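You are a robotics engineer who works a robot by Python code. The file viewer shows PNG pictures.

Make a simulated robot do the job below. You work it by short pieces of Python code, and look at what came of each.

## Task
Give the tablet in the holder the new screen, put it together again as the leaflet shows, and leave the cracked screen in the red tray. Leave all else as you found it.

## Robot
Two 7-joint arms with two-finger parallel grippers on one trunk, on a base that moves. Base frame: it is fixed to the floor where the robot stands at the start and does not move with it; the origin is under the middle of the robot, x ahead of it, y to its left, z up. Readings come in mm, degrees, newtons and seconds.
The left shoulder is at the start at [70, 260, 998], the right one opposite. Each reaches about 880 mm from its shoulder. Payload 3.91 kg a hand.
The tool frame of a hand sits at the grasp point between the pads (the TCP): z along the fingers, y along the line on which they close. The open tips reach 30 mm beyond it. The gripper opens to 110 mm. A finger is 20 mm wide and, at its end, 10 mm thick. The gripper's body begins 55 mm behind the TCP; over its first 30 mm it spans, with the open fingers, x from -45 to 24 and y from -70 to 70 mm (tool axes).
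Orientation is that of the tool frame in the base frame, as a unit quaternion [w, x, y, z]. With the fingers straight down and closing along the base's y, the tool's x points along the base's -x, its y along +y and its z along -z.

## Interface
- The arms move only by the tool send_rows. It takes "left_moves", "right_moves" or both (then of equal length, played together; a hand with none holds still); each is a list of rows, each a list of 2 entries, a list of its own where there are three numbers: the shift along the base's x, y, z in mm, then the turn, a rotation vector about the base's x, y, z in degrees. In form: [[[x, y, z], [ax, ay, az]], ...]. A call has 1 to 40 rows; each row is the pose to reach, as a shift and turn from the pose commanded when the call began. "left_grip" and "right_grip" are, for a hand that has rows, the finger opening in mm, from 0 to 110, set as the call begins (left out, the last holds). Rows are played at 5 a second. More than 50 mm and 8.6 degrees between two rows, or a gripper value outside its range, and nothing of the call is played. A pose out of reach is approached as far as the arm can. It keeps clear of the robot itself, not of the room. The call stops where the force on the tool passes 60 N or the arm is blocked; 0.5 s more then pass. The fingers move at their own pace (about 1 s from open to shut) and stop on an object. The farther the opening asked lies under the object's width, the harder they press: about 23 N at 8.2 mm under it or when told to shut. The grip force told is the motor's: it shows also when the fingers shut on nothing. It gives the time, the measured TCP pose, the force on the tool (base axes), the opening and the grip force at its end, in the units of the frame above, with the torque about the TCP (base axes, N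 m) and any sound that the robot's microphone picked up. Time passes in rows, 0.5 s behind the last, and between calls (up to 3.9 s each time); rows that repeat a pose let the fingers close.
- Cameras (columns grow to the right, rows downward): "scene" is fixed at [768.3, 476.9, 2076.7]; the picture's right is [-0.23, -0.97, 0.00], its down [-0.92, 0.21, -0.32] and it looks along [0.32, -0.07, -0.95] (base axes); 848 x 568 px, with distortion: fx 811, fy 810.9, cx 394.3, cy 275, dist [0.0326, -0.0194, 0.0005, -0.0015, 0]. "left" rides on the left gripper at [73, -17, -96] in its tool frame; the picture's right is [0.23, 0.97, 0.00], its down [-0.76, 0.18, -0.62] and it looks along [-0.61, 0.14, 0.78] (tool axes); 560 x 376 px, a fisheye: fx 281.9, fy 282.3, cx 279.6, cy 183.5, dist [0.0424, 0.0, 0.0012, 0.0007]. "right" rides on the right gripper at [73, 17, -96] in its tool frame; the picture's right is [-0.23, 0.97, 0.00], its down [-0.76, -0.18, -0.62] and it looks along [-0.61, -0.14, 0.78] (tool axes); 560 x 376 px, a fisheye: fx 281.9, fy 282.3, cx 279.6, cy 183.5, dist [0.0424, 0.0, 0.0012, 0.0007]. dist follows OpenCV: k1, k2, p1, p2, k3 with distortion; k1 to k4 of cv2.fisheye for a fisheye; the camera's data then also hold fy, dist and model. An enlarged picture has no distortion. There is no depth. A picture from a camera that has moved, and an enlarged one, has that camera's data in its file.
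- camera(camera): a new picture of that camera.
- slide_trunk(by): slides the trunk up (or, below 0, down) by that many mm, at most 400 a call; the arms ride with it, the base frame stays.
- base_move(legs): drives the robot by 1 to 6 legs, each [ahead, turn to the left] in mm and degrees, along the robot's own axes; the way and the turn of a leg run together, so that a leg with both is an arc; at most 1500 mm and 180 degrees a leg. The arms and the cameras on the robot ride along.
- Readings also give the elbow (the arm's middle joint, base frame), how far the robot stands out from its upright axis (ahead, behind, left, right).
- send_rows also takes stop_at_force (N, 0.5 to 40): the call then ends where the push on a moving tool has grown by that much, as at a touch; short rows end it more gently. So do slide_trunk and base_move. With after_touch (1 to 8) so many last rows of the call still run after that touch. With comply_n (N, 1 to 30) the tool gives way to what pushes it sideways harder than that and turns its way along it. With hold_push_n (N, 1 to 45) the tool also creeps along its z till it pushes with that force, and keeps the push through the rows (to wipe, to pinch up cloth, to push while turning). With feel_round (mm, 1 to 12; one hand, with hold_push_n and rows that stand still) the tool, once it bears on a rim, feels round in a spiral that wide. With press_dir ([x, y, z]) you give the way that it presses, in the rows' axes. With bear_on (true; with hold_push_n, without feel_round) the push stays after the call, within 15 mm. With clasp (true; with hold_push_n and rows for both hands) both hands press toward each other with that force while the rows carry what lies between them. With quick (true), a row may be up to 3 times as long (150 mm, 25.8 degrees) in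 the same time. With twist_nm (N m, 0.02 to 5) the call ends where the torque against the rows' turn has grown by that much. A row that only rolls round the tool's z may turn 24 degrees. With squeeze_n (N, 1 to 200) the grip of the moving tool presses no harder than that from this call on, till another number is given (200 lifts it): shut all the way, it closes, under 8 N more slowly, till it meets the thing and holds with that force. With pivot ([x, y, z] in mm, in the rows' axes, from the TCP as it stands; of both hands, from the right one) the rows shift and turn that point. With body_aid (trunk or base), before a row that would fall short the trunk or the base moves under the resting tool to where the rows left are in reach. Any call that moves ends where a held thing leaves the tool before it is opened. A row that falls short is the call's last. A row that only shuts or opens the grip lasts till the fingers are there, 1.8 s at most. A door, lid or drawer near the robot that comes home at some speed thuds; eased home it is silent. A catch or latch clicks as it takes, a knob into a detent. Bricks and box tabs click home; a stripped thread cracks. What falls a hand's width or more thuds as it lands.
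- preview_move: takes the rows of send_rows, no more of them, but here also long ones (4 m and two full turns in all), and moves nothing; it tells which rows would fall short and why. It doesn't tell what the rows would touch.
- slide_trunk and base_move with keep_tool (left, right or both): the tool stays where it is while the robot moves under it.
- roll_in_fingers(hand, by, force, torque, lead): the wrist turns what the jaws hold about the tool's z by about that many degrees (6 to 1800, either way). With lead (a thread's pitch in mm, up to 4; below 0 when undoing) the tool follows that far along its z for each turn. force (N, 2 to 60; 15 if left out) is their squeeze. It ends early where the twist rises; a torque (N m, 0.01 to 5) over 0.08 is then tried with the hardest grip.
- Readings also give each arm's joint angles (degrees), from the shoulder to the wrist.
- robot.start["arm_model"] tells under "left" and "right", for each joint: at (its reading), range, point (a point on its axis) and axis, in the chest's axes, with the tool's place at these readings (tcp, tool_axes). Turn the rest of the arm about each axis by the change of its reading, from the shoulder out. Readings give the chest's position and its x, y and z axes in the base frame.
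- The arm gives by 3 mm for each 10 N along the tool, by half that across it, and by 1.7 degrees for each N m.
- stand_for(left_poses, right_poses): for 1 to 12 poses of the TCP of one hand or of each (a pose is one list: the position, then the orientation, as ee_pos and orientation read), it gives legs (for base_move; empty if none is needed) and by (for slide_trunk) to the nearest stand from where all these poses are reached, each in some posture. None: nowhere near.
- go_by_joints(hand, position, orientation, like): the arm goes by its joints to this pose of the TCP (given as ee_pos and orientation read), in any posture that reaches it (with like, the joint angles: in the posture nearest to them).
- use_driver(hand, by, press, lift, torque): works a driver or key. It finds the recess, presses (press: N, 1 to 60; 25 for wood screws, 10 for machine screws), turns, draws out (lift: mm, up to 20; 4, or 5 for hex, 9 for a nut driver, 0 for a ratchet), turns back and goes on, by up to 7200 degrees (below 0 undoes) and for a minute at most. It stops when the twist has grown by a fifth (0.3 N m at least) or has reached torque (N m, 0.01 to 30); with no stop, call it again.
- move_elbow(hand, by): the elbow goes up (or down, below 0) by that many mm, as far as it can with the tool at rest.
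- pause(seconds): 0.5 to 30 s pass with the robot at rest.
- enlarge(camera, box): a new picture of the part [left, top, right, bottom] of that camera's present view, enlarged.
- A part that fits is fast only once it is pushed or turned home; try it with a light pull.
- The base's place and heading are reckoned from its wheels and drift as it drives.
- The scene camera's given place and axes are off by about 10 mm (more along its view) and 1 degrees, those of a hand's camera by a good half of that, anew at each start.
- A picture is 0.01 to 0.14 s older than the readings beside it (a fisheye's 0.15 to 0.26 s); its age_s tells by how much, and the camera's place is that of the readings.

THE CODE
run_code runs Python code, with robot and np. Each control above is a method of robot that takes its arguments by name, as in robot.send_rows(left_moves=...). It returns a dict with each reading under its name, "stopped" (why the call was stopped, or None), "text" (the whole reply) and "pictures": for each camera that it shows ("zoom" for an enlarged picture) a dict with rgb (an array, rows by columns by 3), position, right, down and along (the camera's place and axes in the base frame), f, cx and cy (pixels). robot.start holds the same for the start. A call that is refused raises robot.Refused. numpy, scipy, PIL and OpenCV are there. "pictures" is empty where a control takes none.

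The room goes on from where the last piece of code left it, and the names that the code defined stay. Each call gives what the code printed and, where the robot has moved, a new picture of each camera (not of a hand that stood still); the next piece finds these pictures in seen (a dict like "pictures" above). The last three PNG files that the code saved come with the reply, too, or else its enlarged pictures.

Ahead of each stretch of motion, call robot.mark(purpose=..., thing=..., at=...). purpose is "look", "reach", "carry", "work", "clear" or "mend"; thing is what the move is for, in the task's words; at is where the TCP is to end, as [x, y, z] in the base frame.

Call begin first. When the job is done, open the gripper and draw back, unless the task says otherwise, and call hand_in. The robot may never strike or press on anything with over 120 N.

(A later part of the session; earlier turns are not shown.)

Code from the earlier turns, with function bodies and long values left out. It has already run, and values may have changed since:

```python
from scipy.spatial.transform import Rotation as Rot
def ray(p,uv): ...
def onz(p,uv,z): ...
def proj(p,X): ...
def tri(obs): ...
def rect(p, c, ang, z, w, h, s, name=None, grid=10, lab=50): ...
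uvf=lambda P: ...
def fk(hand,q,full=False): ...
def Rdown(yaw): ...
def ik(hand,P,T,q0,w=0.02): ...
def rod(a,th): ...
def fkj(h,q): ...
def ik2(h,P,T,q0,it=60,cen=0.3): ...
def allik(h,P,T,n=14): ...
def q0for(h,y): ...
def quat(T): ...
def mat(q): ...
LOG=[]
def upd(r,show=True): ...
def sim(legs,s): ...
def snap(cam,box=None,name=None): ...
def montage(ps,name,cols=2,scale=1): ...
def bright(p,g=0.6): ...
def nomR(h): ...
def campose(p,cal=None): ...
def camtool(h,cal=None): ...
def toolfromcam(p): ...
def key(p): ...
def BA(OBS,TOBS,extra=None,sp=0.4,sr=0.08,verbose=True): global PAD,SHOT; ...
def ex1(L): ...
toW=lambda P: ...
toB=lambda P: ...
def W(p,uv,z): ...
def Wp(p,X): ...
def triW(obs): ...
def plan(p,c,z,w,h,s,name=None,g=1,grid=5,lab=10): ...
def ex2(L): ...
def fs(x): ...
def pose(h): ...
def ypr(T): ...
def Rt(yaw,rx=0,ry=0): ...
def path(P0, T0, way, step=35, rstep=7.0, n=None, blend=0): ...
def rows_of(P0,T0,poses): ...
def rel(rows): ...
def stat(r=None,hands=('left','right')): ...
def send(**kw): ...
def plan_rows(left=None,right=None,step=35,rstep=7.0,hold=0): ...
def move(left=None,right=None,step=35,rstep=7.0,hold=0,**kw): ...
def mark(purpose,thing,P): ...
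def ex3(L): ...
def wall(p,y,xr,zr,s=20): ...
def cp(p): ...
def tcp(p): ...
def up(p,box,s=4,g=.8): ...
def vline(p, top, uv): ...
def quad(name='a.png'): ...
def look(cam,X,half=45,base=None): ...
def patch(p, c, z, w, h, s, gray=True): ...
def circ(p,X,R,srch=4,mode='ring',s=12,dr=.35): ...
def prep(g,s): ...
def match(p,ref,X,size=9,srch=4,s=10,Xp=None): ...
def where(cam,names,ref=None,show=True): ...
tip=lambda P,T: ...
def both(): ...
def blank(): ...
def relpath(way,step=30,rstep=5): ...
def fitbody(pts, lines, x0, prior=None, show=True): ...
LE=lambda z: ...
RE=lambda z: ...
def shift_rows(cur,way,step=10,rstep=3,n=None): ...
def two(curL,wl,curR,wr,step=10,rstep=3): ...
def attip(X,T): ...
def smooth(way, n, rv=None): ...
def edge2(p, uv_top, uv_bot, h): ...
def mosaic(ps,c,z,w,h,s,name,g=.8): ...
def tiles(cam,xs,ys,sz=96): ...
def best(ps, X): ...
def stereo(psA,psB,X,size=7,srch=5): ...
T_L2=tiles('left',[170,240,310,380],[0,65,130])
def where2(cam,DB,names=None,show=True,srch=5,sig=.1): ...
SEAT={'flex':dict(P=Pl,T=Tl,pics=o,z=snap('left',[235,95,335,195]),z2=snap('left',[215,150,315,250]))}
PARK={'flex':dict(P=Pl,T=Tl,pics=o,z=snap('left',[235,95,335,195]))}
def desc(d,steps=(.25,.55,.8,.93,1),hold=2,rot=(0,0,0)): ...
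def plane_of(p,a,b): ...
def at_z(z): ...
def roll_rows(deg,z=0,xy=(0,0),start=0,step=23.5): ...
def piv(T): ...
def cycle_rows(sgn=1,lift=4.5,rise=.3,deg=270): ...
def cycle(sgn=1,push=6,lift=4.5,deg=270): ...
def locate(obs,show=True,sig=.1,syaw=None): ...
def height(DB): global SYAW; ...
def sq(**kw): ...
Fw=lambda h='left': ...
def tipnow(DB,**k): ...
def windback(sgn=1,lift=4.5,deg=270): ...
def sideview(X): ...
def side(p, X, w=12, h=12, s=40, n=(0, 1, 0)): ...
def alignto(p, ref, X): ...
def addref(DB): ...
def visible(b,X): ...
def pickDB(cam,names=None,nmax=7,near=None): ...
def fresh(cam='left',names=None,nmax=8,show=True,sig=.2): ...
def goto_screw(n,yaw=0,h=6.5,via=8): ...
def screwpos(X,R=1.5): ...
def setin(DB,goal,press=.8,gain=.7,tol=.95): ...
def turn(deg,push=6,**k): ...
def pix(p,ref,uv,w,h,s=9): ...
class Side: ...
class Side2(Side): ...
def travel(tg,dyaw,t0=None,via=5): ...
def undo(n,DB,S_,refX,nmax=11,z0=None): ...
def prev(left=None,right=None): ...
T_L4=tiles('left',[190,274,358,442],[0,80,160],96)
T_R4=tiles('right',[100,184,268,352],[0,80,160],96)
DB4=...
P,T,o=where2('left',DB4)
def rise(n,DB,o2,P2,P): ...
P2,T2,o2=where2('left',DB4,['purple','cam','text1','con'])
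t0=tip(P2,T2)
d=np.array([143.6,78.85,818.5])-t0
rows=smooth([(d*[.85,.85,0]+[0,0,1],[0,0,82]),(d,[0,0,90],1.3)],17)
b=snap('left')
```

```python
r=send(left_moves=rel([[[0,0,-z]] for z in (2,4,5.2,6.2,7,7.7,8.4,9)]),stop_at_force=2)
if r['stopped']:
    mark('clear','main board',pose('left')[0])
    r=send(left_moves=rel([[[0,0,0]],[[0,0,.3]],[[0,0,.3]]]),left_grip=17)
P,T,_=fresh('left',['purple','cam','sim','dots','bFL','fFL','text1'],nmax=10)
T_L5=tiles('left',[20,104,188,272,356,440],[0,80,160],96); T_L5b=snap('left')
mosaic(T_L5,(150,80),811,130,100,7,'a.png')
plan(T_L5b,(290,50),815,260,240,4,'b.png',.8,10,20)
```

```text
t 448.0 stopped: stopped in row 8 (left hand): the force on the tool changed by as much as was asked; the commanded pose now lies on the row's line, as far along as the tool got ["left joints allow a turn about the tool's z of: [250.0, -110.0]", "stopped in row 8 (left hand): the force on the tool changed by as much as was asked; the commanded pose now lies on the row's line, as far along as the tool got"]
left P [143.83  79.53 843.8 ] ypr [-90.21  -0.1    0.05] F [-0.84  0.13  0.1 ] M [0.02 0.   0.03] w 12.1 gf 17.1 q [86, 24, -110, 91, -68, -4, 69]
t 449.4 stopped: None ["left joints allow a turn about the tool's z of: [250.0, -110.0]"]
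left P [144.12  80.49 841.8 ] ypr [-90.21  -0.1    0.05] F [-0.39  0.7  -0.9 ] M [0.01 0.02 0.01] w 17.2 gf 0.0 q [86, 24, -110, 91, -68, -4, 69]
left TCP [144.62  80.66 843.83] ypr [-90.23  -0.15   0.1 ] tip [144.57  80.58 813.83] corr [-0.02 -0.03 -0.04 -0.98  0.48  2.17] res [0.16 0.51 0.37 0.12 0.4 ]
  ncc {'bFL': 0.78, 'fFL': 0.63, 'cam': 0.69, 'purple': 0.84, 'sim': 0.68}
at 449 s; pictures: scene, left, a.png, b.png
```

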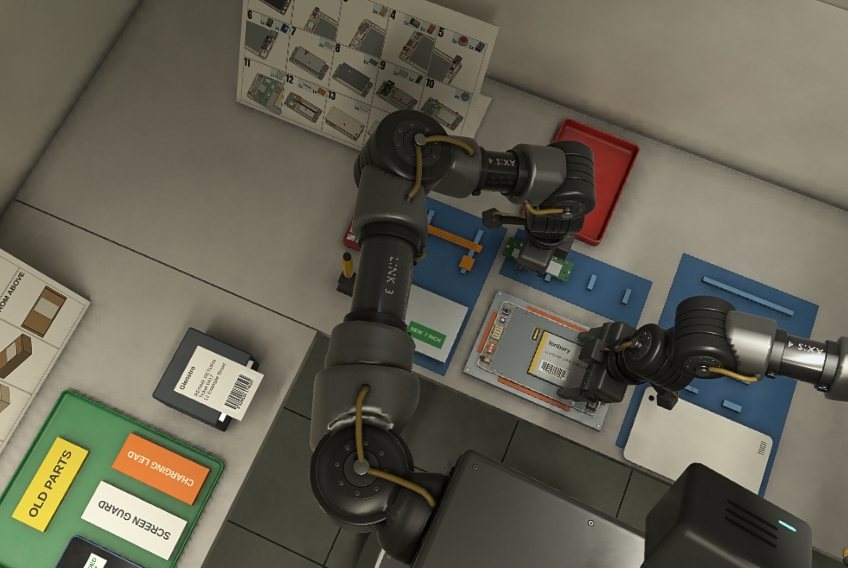

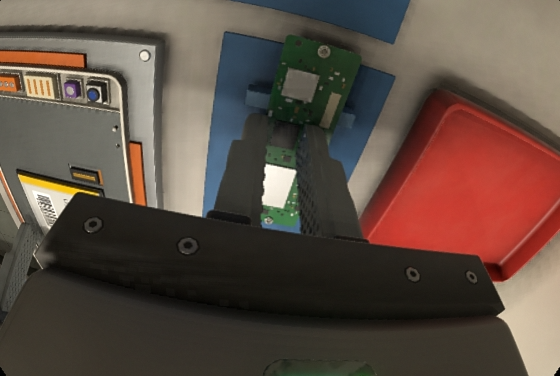

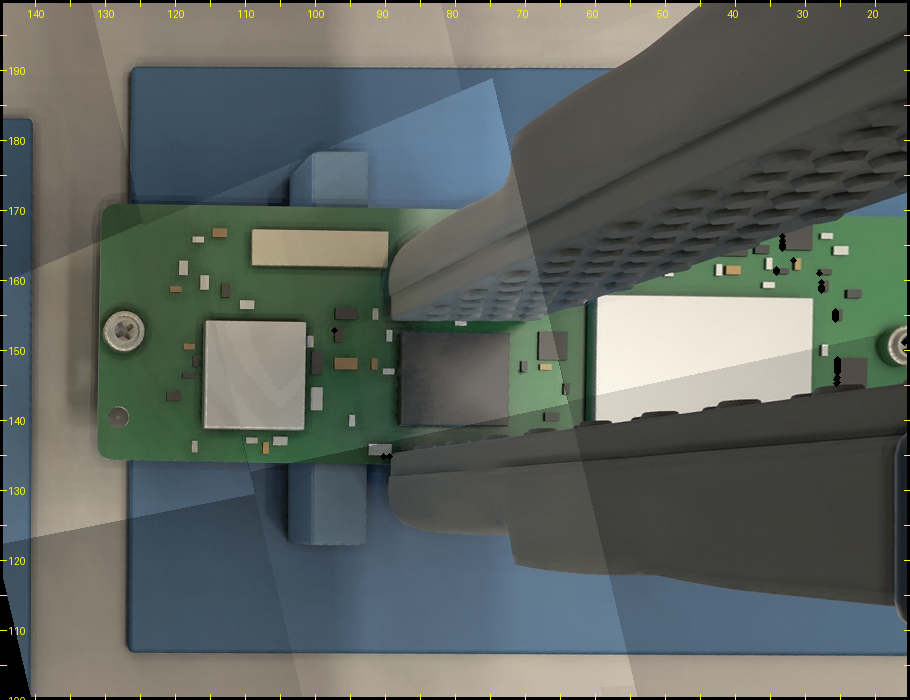

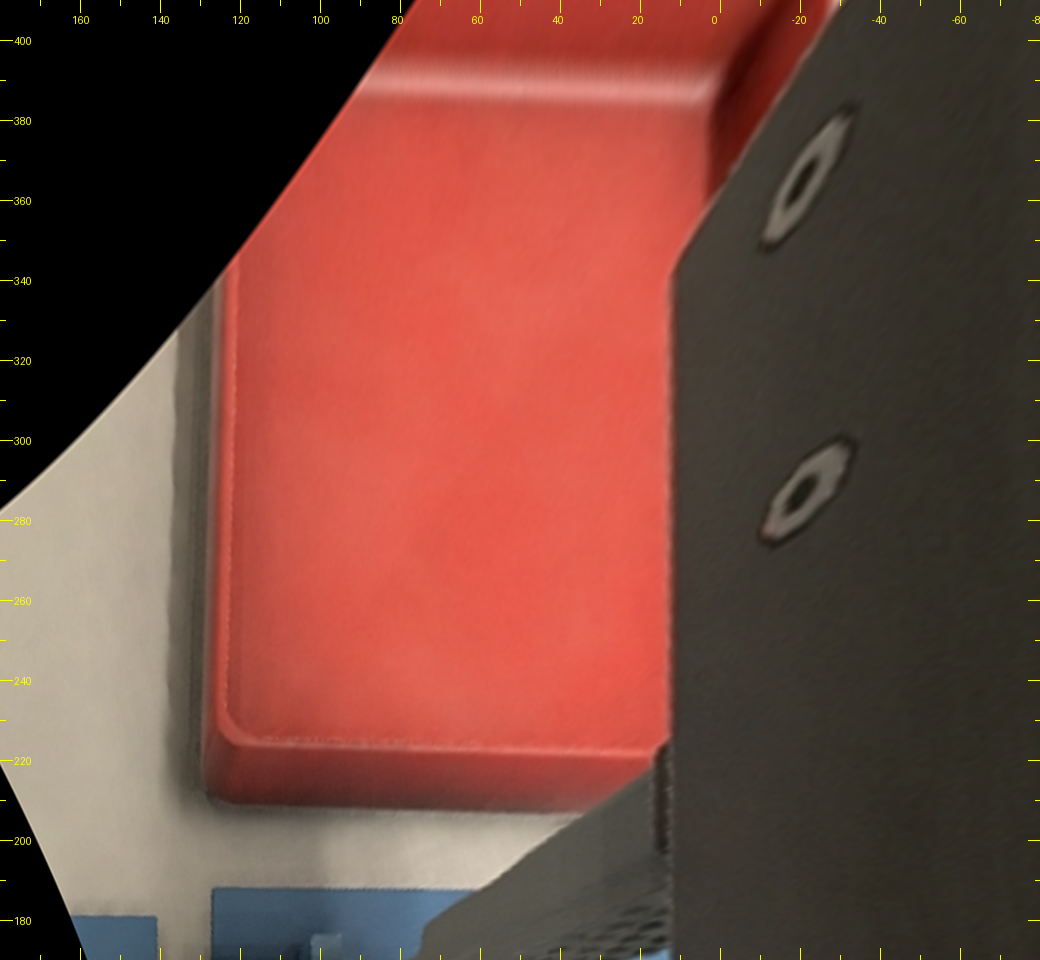

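```python
PARK['board']=dict(P=P,T=T,tiles=T_L5,base=T_L5b)
Pr,Tr,DBr=fresh('right',['text1','text2','usb','spkF','spkN','bFR','bar','purple','cam'],nmax=10)
T_R5=tiles('right',[50,134,218,302,380],[0,80,160],96)
ims=[]
for X in ([38,21,817],[-38,21,817],[38,-75,817],[-38,-75,817]):
    X=np.array(X,float)
    for Ts in (T_L2,T_L4,T_R4,T_R5):
        ims.append(plan(best(Ts,X),X[:2],817,14,14,24,None,.6,1,5))
montage(ims,'a.png',4)
for Ts in (T_L2,T_L4,T_R4,T_R5): print(cp(Ts[0])['position'])
```

```text
right TCP [  0.44 -51.37 847.22] ypr [90.08 22.41 -0.09] tip [  0.49 -39.93 819.48] corr [-0.02 -0.03  0.21  0.03 -0.9  -1.91] res [0.09 0.23 0.16 0.31 0.07 0.15 0.25]
  ncc {'text2': 0.94, 'bar': 0.75, 'text1': 0.99, 'usb': 0.77, 'spkF': 0.99, 'spkN': 0.93, 'bFR': 0.69}
[-28.93 100.86 961.43]
[ 77.51  81.39 959.82]
[ -19.78 -145.54  911.21]
[ -18.66 -144.06  900.82]
at 449 s; pictures: a.png
```

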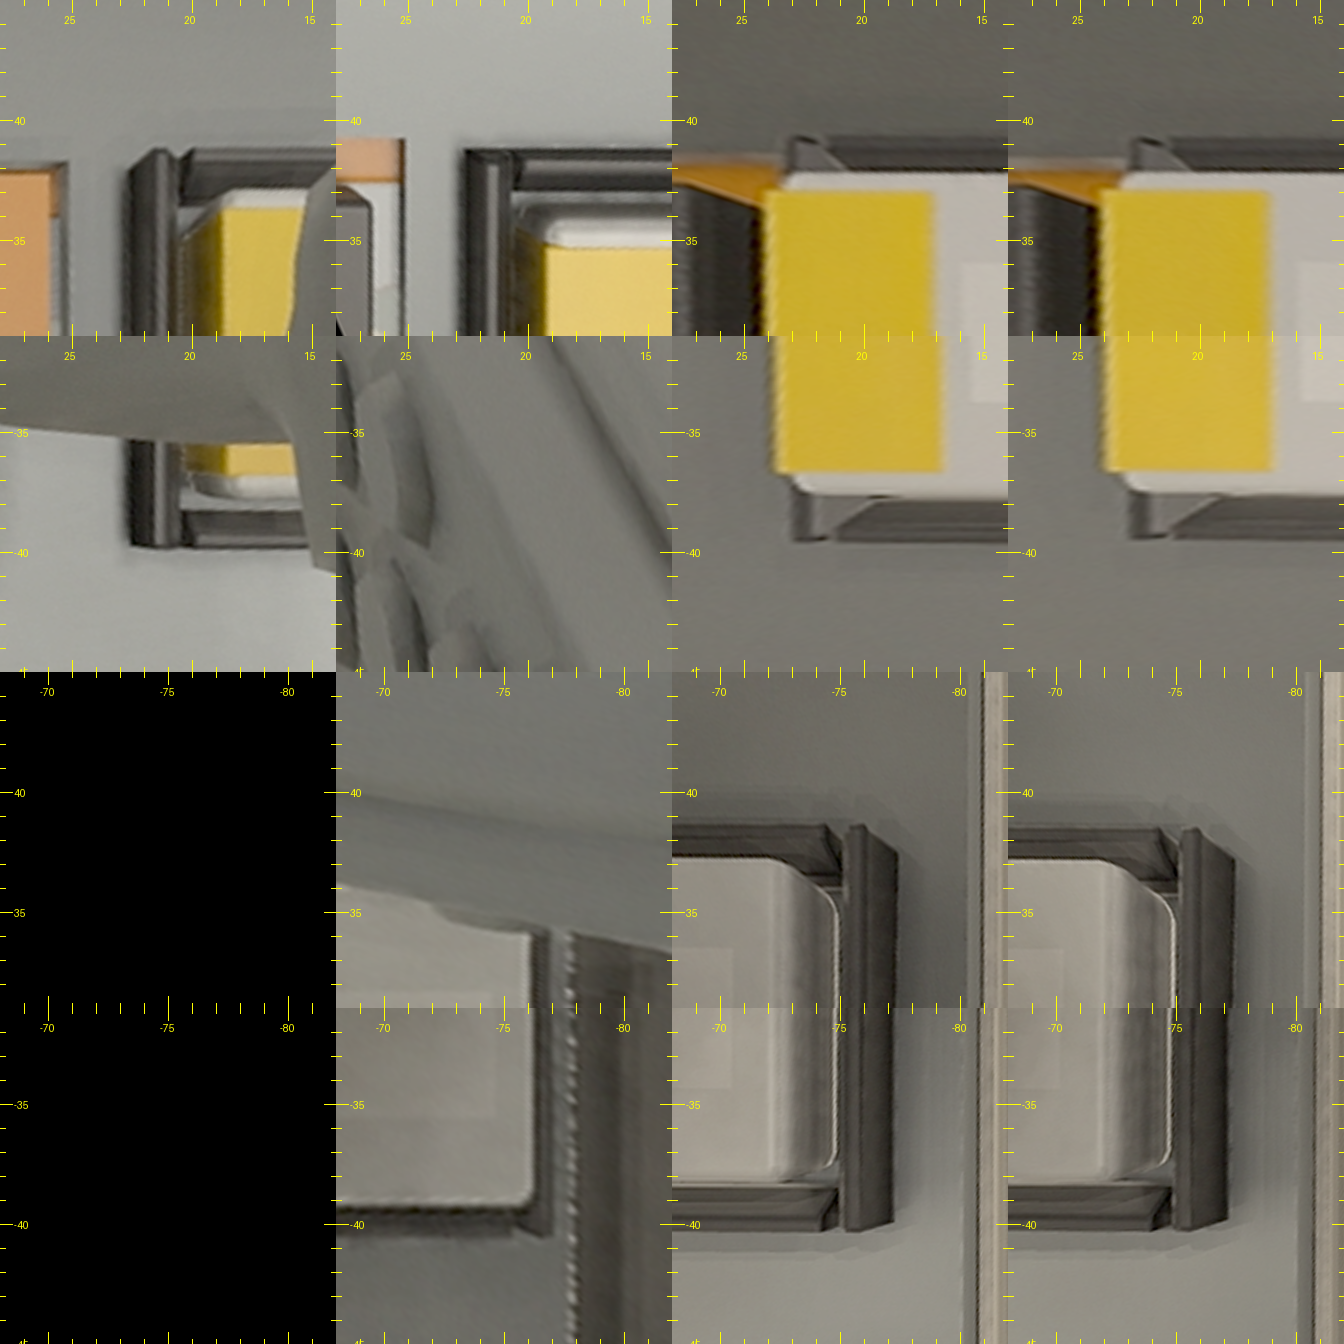

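```python
Pl,_=pose('left');Pq,Tq=pose('right')
mark('reach','battery (right hand); left hand steadies the tablet',[-0.5,-27.5,856])
r=move(left=[(Pl+[0,0,14],Rt(-90),7),attip((100,72,838),Rt(-90,-7)),attip((15,57,836),Rt(-90,-21)),attip((0,55,829),Rt(-90,-22))+(10,)],
       right=[(Pq+[0,0,7],Tq,4),attip((0,-33,830),Rt(90,9)),attip((-.5,-27.5,827),Rt(90))],hold=3,step=26,rstep=4)
Pr,Tr,DBr=fresh('right',['text1','text2','usb','spkF','spkN','bFR','bNR','bar'],nmax=10)
P,T,DBl=fresh('left',['purple','cam','sim','dots','yellow','bFL','bNL','fL','text1'],nmax=10)
montage([snap('left'),snap('right')],'a.png')
```

```text
t 452.7 stopped: None ["left joints allow a turn about the tool's z of: [180.0, -90.0]", "right joints allow a turn about the tool's z of: [70.0, -280.0]"]
left P [ -0.11  63.11 859.4 ] ypr [-90.   -21.75   0.14] F [-0.08  0.44  0.5 ] M [-0.01  0.02  0.01] w 17.2 gf 0.0 q [78, 43, -104, 126, -54, -16, 76]
right P [ -0.28 -27.83 850.1 ] ypr [90.15 -0.46 -0.15] F [ 1.02 -0.37  0.4 ] M [-0.01 -0.02  0.03] w 88.1 gf 0.1 q [85, -15, -109, 90, -73, -5, 103]
right TCP [ -1.06 -27.95 849.92] ypr [90.21 -0.4  -0.23] tip [ -0.95 -28.16 819.92] corr [-0.01 -0.01  0.06 -0.02  0.45 -0.84] res [0.2  0.09 0.15 0.06 0.08]
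  ncc {'bar': 0.73, 'text2': 0.96, 'text1': 0.99, 'spkF': 0.89, 'bFR': 0.89}
left TCP [ -0.81  63.85 858.37] ypr [-90.05 -21.8    0.13] tip [ -0.88  52.71 830.51] corr [ 0.02 -0.04 -0.03 -0.91  1.85 -0.28] res [0.03 0.11 0.24 0.15 0.2  0.35]
  ncc {'sim': 0.95, 'dots': 0.79, 'purple': 0.82, 'yellow': 0.84, 'cam': 0.57, 'fL': 0.47, 'bFL': 0.76}
at 453 s; pictures: scene, right, left, a.png
```

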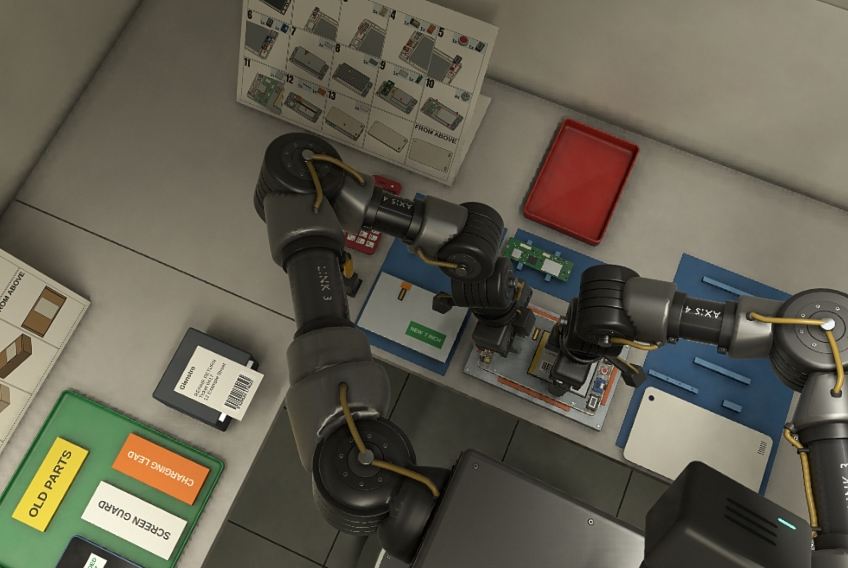

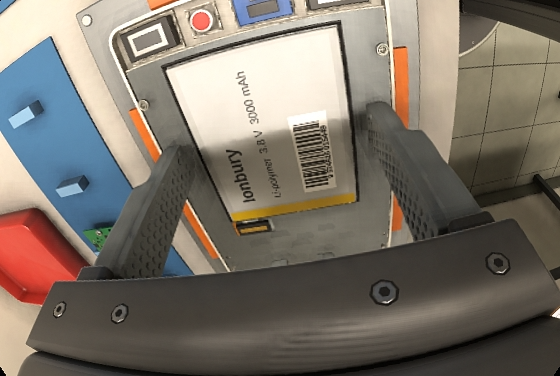

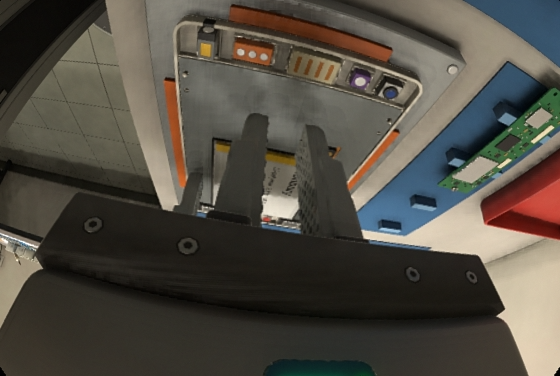

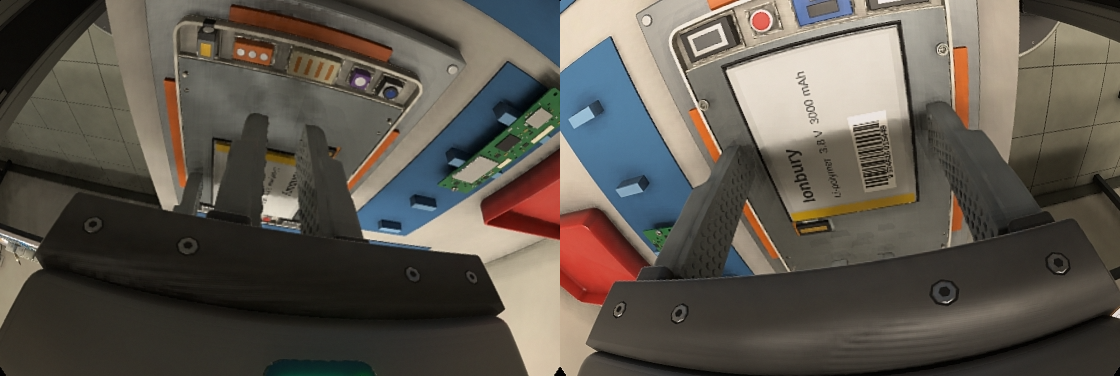

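```python
T_R6=tiles('right',[70,154,238,322],[0,80,160],96);T_R6b=snap('right');SEAT['battery']=dict(tiles=T_R6,base=T_R6b)
T_L6=tiles('left',[150,234,318,402],[0,80,160],96)
def rotfix(T,Tg): return Rot.from_matrix(Tg@T.T).as_rotvec(degrees=True)
def corr(P,T,tg,Tg):
    # TCP shift and turn (work axes) that bring the tip to tg with axes Tg
    return attip(tg,Tg)[0]-P,rotfix(T,Tg)
d,rv=corr(Pr,Tr,[-.5,-27.6,820],Rt(90));print(d,rv)
mark('reach','battery (right hand); left hand steadies the tablet',[-0.5,-27.5,850])
zl=[3,6,8,9,10,11,12,13]
r=send(left_moves=rel([[[0.3,1,-z]] for z in zl]),right_moves=rel([[d*min(1,(k+1)/2),rv*min(1,(k+1)/2)] for k in range(len(zl))]),left_grip=40,right_grip=77.5,stop_at_force=2.5)
mark('work','hold the tablet down',pose('left')[0])
r=send(left_moves=rel([[[0,0,0]]]*3),hold_push_n=16,bear_on=True,press_dir=[0,0,-1])
def mkDB(Ts,items): return {n:(best(Ts,np.array(X,float)),np.array(X,float),s) for n,X,s in items}
DBR6=mkDB(T_R6,[('spkF',[40,-89.5,817.4],(10,16)),('red',[14,-90,819],9),('usb',[-10.4,-91,817],(12,12)),('sFR',[54.1,-62,818.4],7),('sNR',[-55.1,-62,818.4],7),('bFR',[69.44,-110.42,810.4],9),('text1',[22,-8,819.2],(12,22)),('text2',[6,-55,819.2],(8,20))])
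Pr,Tr,o=where2('right',DBR6)
montage([look('right',np.array([38,-35,817]),30),look('right',np.array([-38,-35,817]),30)],'a.png')
```

```text
[0.56 0.35 0.08] [ 0.4   0.23 -0.21]
t 454.7 stopped: stopped in row 7 (left hand): the force on the tool changed by as much as was asked; the commanded pose now lies on the row's line, as far along as the tool got ["left joints allow a turn about the tool's z of: [240.0, -100.0]", "right joints allow a turn about the tool's z of: [70.0, -280.0]", "stopped in row 7 (left hand): the force on the tool changed by as much as was asked; the commanded pose now lies on the row's line, as far along as the tool got"]
left P [ -1.01  65.68 849.3 ] ypr [-90.05 -22.28  -0.1 ] F [-0.02  0.36  1.2 ] M [-0.01 -0.02  0.01] w 40.2 gf 0.0 q [76, 44, -104, 125, -53, -17, 74]
right P [ -0.87 -29.88 849.9 ] ypr [90.04  0.    0.  ] F [0.06 0.42 0.8 ] M [-0.03 -0.01  0.01] w 77.8 gf 0.1 q [84, -14, -108, 90, -73, -5, 102]
t 455.5 stopped: None ["left joints allow a turn about the tool's z of: [240.0, -100.0]"]
left P [ -1.01  65.68 848.8 ] ypr [-90.16 -22.39  -0.03] F [-0.06  0.08 15.2 ] M [-0.05  0.1  -0.01] w 40.2 gf 0.0 q [76, 44, -104, 125, -53, -16, 73]
right TCP [ -1.76 -28.22 849.19] ypr [90.19  0.02 -0.08] tip [ -1.72 -28.21 819.19] corr [ 0.01  0.    0.05 -0.09  0.62 -1.36] res [0.01 0.03 0.04 0.04 0.04 0.01 0.03]
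  ncc {'spkF': 1.0, 'red': 0.99, 'sFR': 0.98, 'sNR': 0.98, 'bFR': 0.99, 'text1': 0.94, 'text2': 0.97}
at 456 s; pictures: scene, right, left, a.png
```

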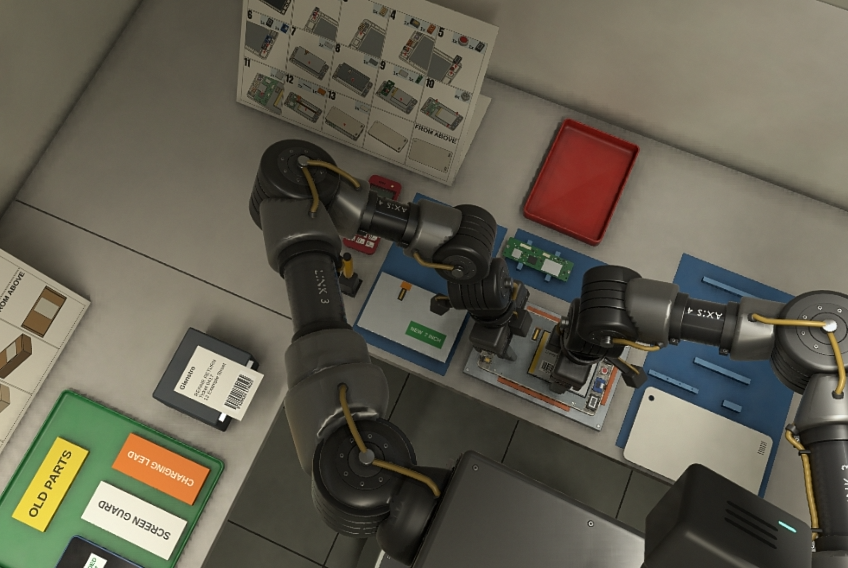

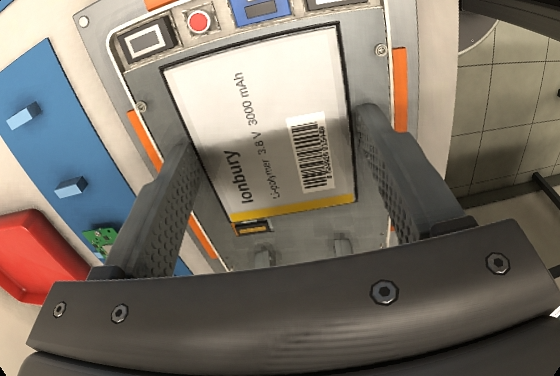

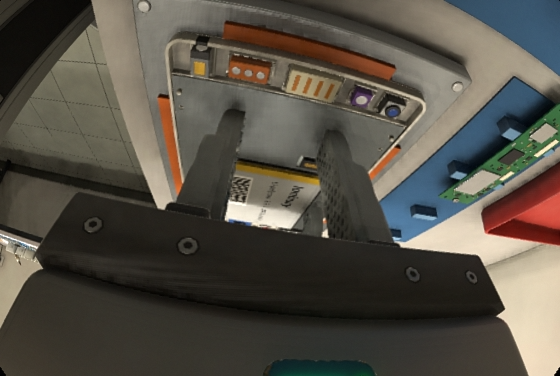

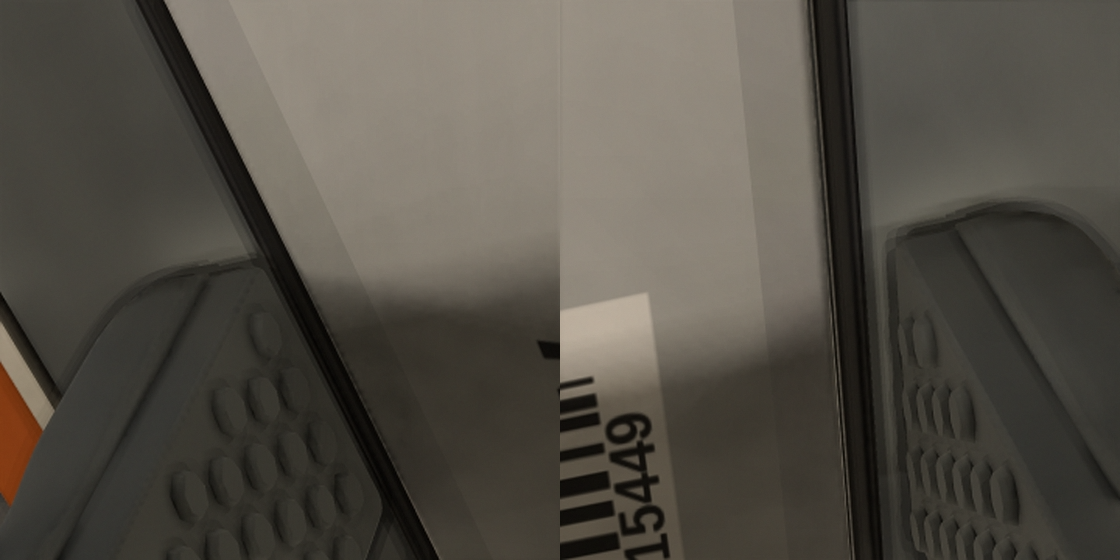

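```python
mark('reach','battery',[-0.5,-27.7,848.4])
r=send(right_moves=rel([[[.6,.2,-.3]],[[1.1,.3,-.7]],[[1.1,.3,-.7]],[[1.1,.3,-.7]]]))
Pr,Tr,o=where2('right',DBR6)
if abs(tip(Pr,Tr)[2]-818.45)<.4 and abs(Pr[0]+.5)<1.2:
    r=send(right_moves=rel([[[0,0,0]]]*4),right_grip=0,squeeze_n=18)
    Pr,Tr,o=where2('right',DBR6)
montage([look('right',np.array([38,-35,817]),30),look('right',np.array([-38,-35,817]),30)],'a.png')
```

```text
t 456.4 stopped: None ["right joints allow a turn about the tool's z of: [70.0, -280.0]"]
right P [ -0.45 -27.59 851.  ] ypr [90.04  0.    0.  ] F [-0.28  0.54  0.5 ] M [-0.05  0.   -0.04] w 77.8 gf 0.1 q [84, -14, -108, 90, -73, -5, 102]
right TCP [ -0.29 -27.7  848.96] ypr [90.18 -0.01 -0.  ] tip [ -0.29 -27.71 818.96] corr [ 0.02 -0.03  0.17  1.05  0.27 -2.02] res [0.02 0.02 0.03 0.08 0.06 0.05 0.03]
  ncc {'spkF': 1.0, 'red': 0.99, 'sFR': 0.99, 'sNR': 0.99, 'bFR': 0.99, 'text1': 0.93, 'text2': 0.96}
at 456 s; pictures: scene, a.png
```

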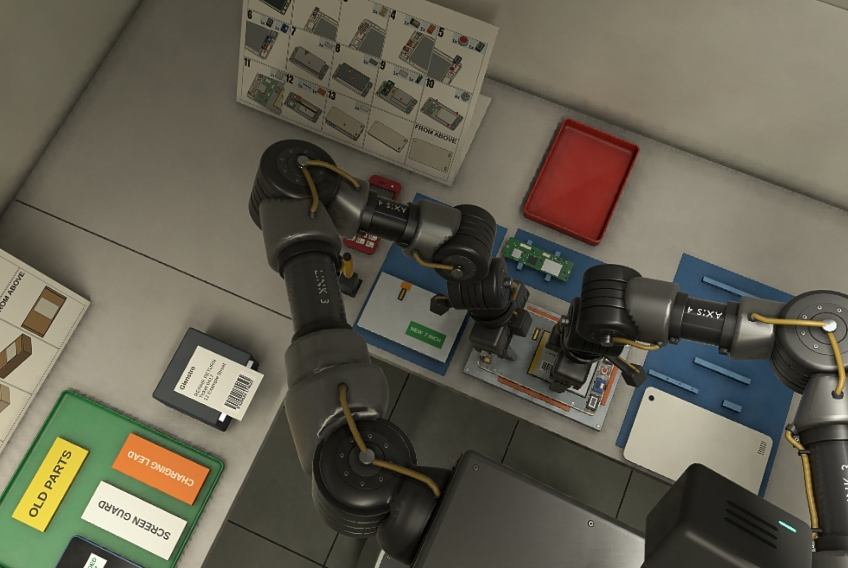

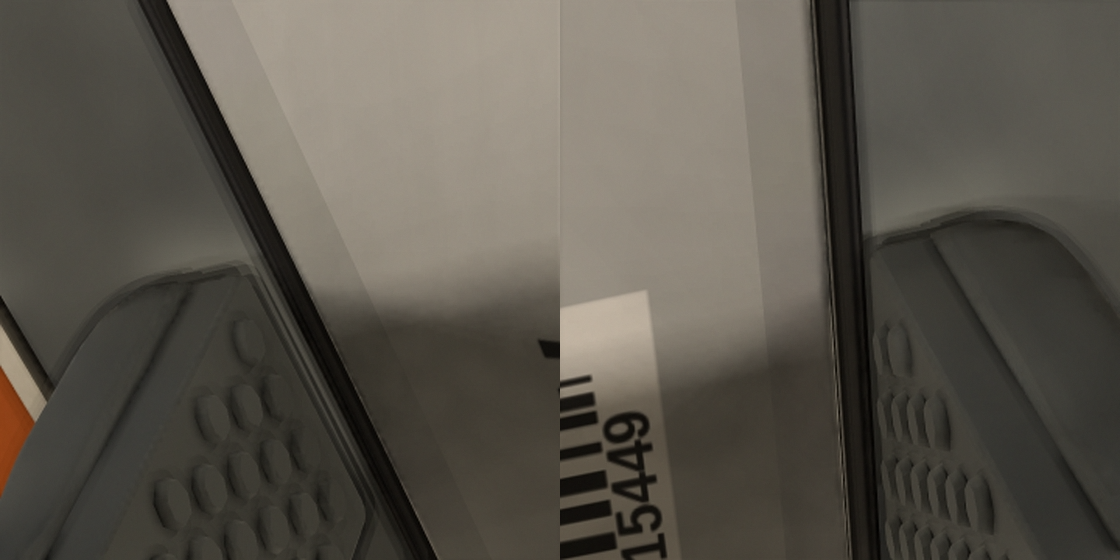

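```python
r=send(right_moves=rel([[[0,0,-.65]]]*3))
Pr,Tr,o=where2('right',DBR6)
if 817.95<tip(Pr,Tr)[2]<818.8 and abs(Pr[0]+.5)<1.3:
    r=send(right_moves=rel([[[0,0,0]]]*4),right_grip=0,squeeze_n=18)
    Pr,Tr,o=where2('right',DBR6)
montage([look('right',np.array([38,-35,817]),30),look('right',np.array([-38,-35,817]),30)],'a.png')
```

```text
t 457.1 stopped: None ["right joints allow a turn about the tool's z of: [70.0, -280.0]"]
right P [ -0.7  -28.27 849.6 ] ypr [90.04  0.    0.  ] F [ 0.44 -0.42  0.1 ] M [-0.03 -0.04  0.  ] w 77.8 gf 0.0 q [84, -14, -109, 90, -73, -5, 102]
right TCP [ -0.9  -27.84 848.3 ] ypr [90.19  0.05 -0.03] tip [ -0.88 -27.81 818.3 ] corr [-0.   -0.01  0.06 -0.18 -0.67 -1.88] res [0.01 0.03 0.04 0.05 0.02 0.03 0.02]
  ncc {'spkF': 1.0, 'red': 0.99, 'sFR': 0.98, 'sNR': 0.98, 'bFR': 0.99, 'text1': 0.93, 'text2': 0.97}
t 458.3 stopped: None ["right joints allow a turn about the tool's z of: [70.0, -280.0]"]
right P [ -0.92 -28.3  849.5 ] ypr [90.04  0.1  -0.05] F [1.18 0.25 2.  ] M [-0.02  0.01 -0.05] w 73.3 gf 16.8 q [84, -14, -109, 90, -73, -5, 102]
right TCP [ -0.9  -27.87 848.15] ypr [90.02  0.12 -0.03] tip [ -0.88 -27.81 818.15] corr [ 0.03  0.02  0.    0.05 -0.69 -2.  ] res [0.08 0.1  0.1  0.18 0.06 0.32 0.22]
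  ncc {'spkF': 1.0, 'red': 0.99, 'sFR': 0.97, 'sNR': 0.99, 'bFR': 0.99, 'text1': 0.93, 'text2': 0.98}
at 458 s; pictures: scene, right, a.png
```

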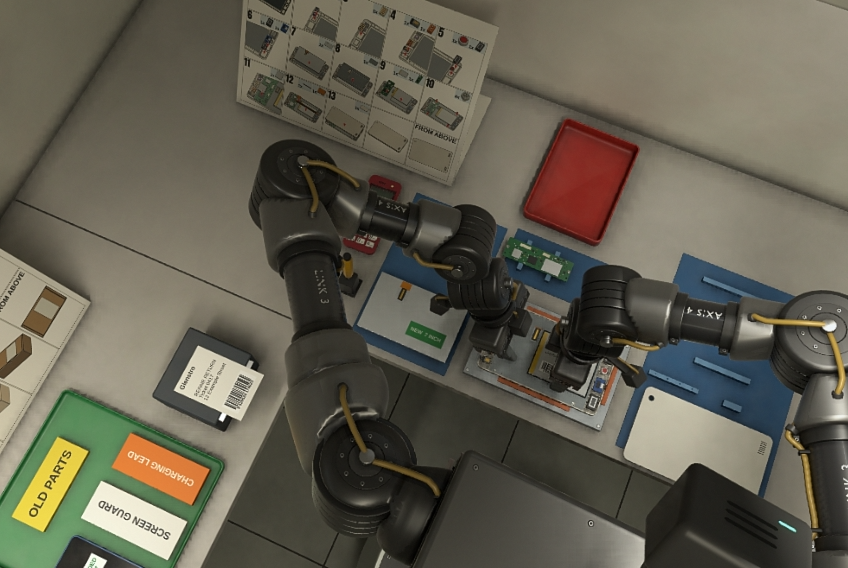

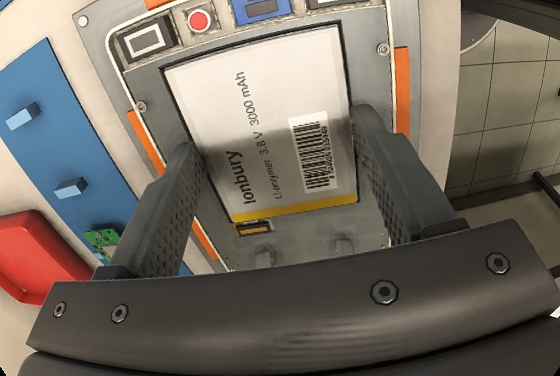

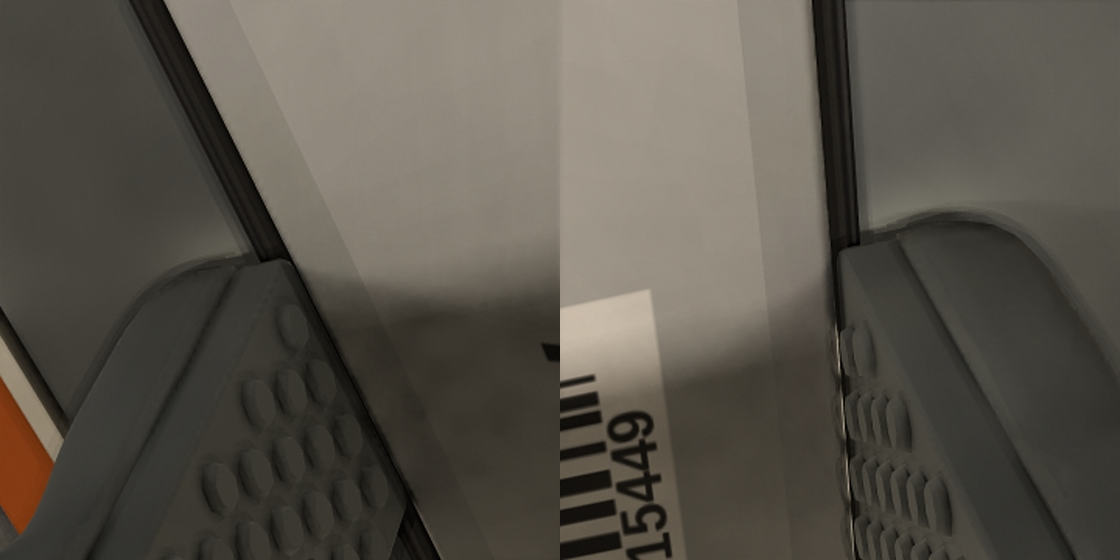

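```python
SEAT['battery'].update(P=Pr,T=Tr,pics=o,grip_tiles=tiles('right',[70,154,238,322],[0,80,160],96))
mark('carry','battery',[-.9,-27.8,862])
r=send(right_moves=rel([[[0,0,z]] for z in (.8,1.8,3,4.5,7,10,13,13,13)]),stop_at_force=9)
Pr,Tr,o=where2('right',DBR6,['spkF','red','usb','sFR','sNR','bFR'])
montage([snap('left',[200,130,330,230]),snap('right')],'a.png')
```

```text
t 460.5 stopped: None ["right joints allow a turn about the tool's z of: [70.0, -280.0]"]
right P [ -1.3  -27.96 861.5 ] ypr [90.15  0.05 -0.15] F [-0.48 -0.36 -1.3 ] M [-0.05 -0.02  0.02] w 73.3 gf 16.9 q [87, -14, -109, 91, -72, -4, 104]
right TCP [ -0.65 -28.08 860.87] ypr [90.19  0.06 -0.26] tip [ -0.52 -28.05 830.87] corr [-0.   -0.03  0.06  1.08  0.71 -2.49] res [0.01 0.06 0.03 0.04 0.07]
  ncc {'spkF': 1.0, 'red': 0.98, 'sFR': 0.93, 'sNR': 0.97, 'bFR': 0.97}
at 460 s; pictures: scene, right, a.png
```

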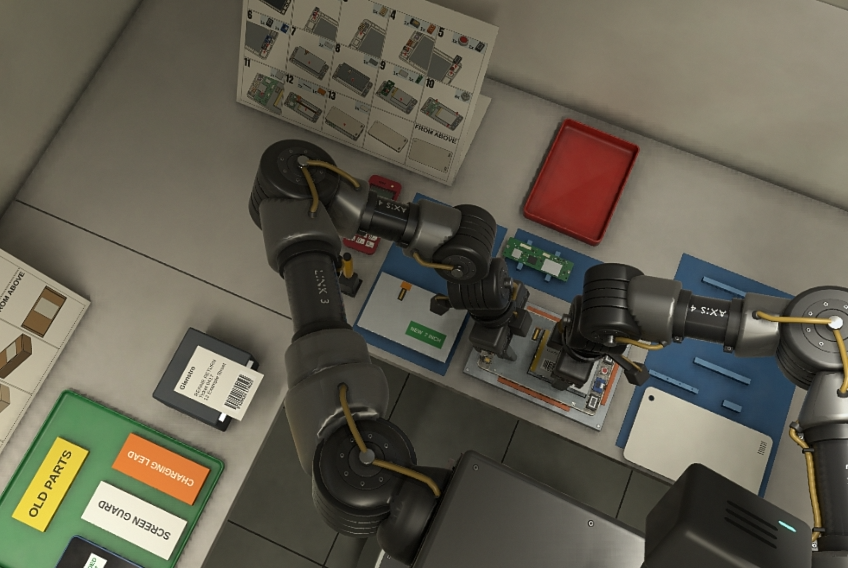

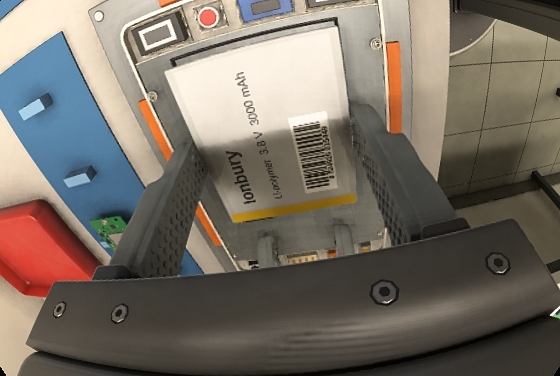

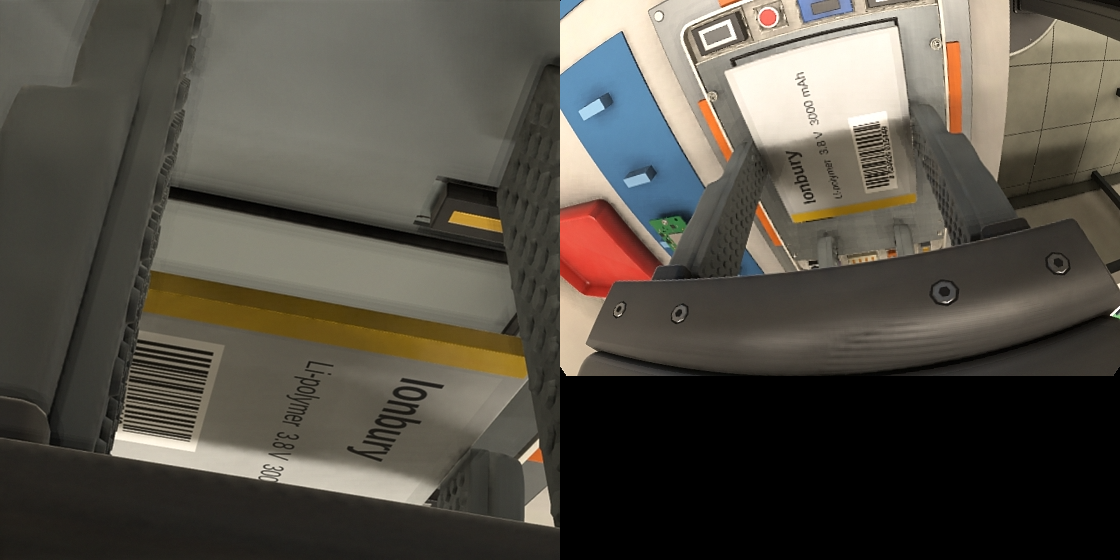

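```python
SEAT['battery']['air']=(Pr,Tr,o)
ps=[look('right',np.array([150,-82,809.7]),30),look('right',np.array([150,-21.5,809.7]),30)]
montage([plan(ps[0],(150,-82),809.7,30,44,10,None,.8),plan(ps[1],(150,-21.5),809.7,30,44,10,None,.8)],'a.png')
d=np.array([149.6,-52.3,819])-tip(Pr,Tr)
mark('carry','battery to the parking rails',[149.6,-52.3,842.8])
rows=smooth([(d*[.85,.85,0],[0,0,0]),(d,[0,0,0],1.3)],13)
r=send(right_moves=rows+[rows[-1]]*3)
Pr,Tr,_=fresh('right',['spkF','bFR','usb','spkN','fFL'])
montage([snap('right'),look('left',np.array([150,-52,812]),40)],'b.png')
```

```text
t 463.7 stopped: None ["right joints allow a turn about the tool's z of: [110.0, -270.0]"]
right P [148.95 -51.61 850.5 ] ypr [90.15  0.05 -0.15] F [ 0.06 -0.08 -0.7 ] M [-0.01 -0.01  0.03] w 73.3 gf 17.2 q [86, -16, -116, 55, -67, 10, 72]
right TCP [149.55 -53.35 850.19] ypr [90.09  0.06 -0.18] tip [149.65 -53.32 820.19] corr [-0.   -0.   -0.    0.3  -0.04 -0.24] res [0.01]
  ncc {'spkF': 0.89}
at 464 s; pictures: scene, right, a.png, b.png
```

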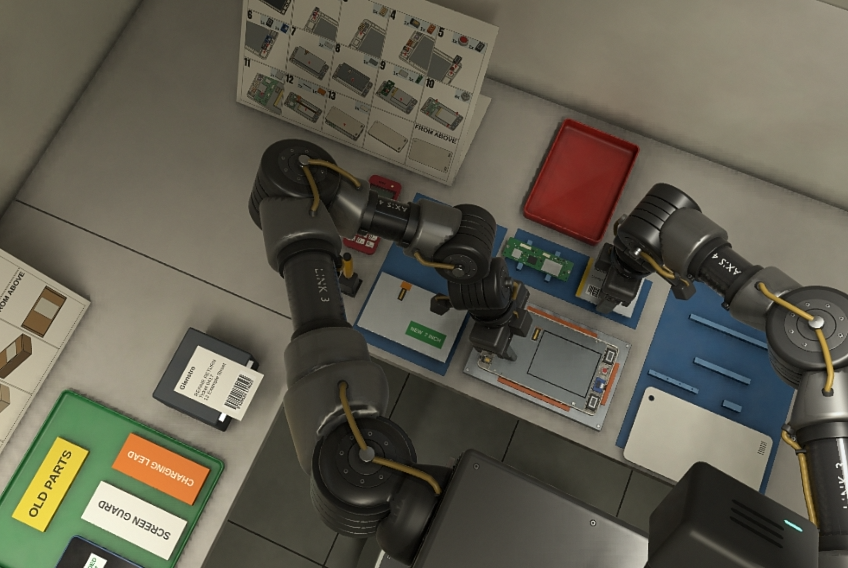

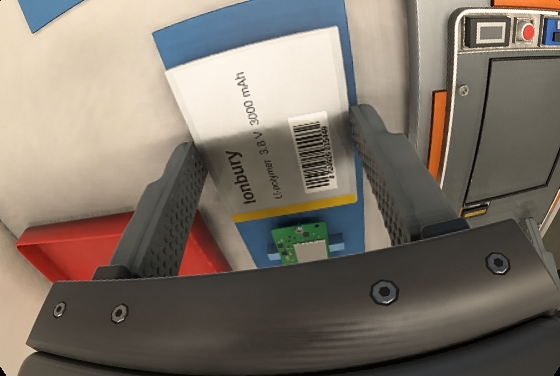

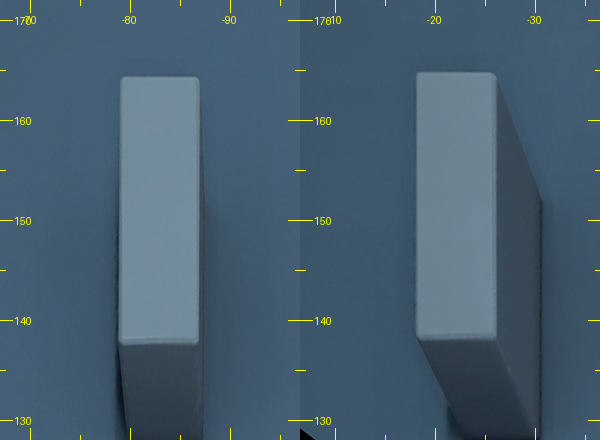

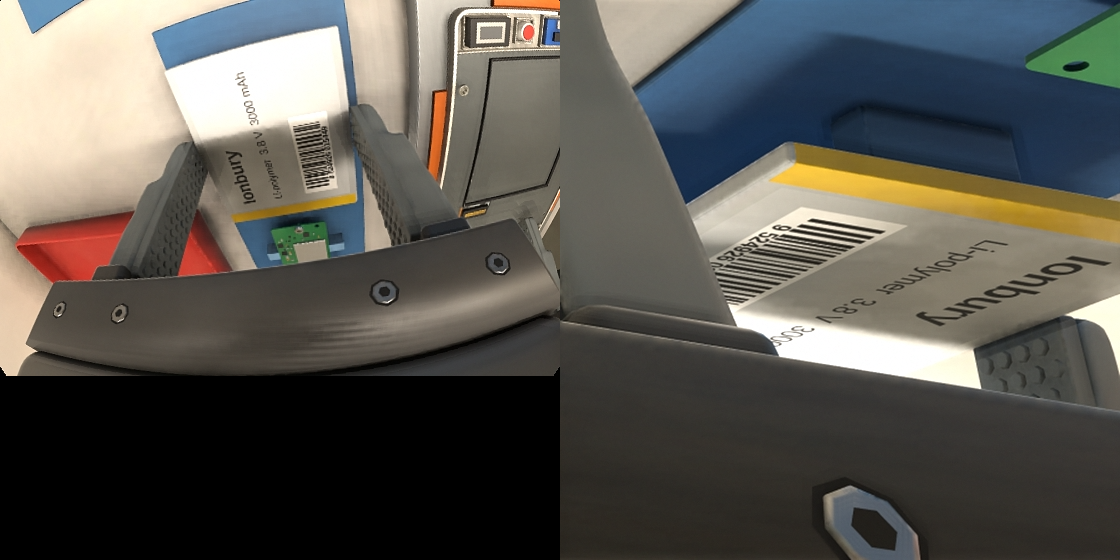

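```python
r=send(right_moves=rel([[[1.2*min(1,z/3.5),0,-z]] for z in (2,4,5.2,6,6.7,7.4,8,8.6)]),stop_at_force=2.5)
if r['stopped']:
    mark('clear','battery',pose('right')[0])
    r=send(right_moves=rel([[[0,0,0]],[[0,0,.2]],[[0,0,.2]]]),right_grip=84)
Pr,Tr,o=where2('right',DBR6,['spkF','red','sFR','usb'])
T_R7=tiles('right',[130,214,298,382,464],[0,80,160],96); T_R7b=snap('right')
PARK['battery']=dict(P=Pr,T=Tr,tiles=T_R7,base=T_R7b)
mosaic(T_R7,(150,-45),813.9,150,110,6,'a.png')
print([(l['clock'],toW(l['right_ee_pos']).round(1)) for l in LOG[-2:]])
```

```text
t 465.8 stopped: stopped in row 8 (right hand): the force on the tool changed by as much as was asked; the commanded pose now lies on the row's line, as far along as the tool got ["right joints allow a turn about the tool's z of: [120.0, -260.0]", "stopped in row 8 (right hand): the force on the tool changed by as much as was asked; the commanded pose now lies on the row's line, as far along as the tool got"]
right P [151.15 -52.73 844.2 ] ypr [90.15  0.05 -0.15] F [-0.77 -0.81 -1.5 ] M [-0.04 -0.02 -0.05] w 73.3 gf 16.9 q [85, -17, -117, 53, -66, 11, 71]
t 467.5 stopped: None ["right joints allow a turn about the tool's z of: [120.0, -260.0]"]
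right P [150.91 -52.41 844.3 ] ypr [90.15 -0.   -0.26] F [-0.58 -0.06  0.1 ] M [ 0.02  0.   -0.01] w 84.2 gf 0.1 q [85, -17, -117, 53, -66, 11, 71]
right TCP [151.7  -52.21 842.93] ypr [90.06  0.04 -0.15] tip [151.78 -52.19 812.93] corr [-0.   -0.    0.    0.45 -0.34 -0.47] res [0.]
  ncc {'spkF': 0.6, 'red': 0.27, 'sFR': 0.18}
[(465.8, array([151.1, -52.7, 844.2])), (467.5, array([150.9, -52.4, 844.3]))]
at 468 s; pictures: scene, right, a.png
```

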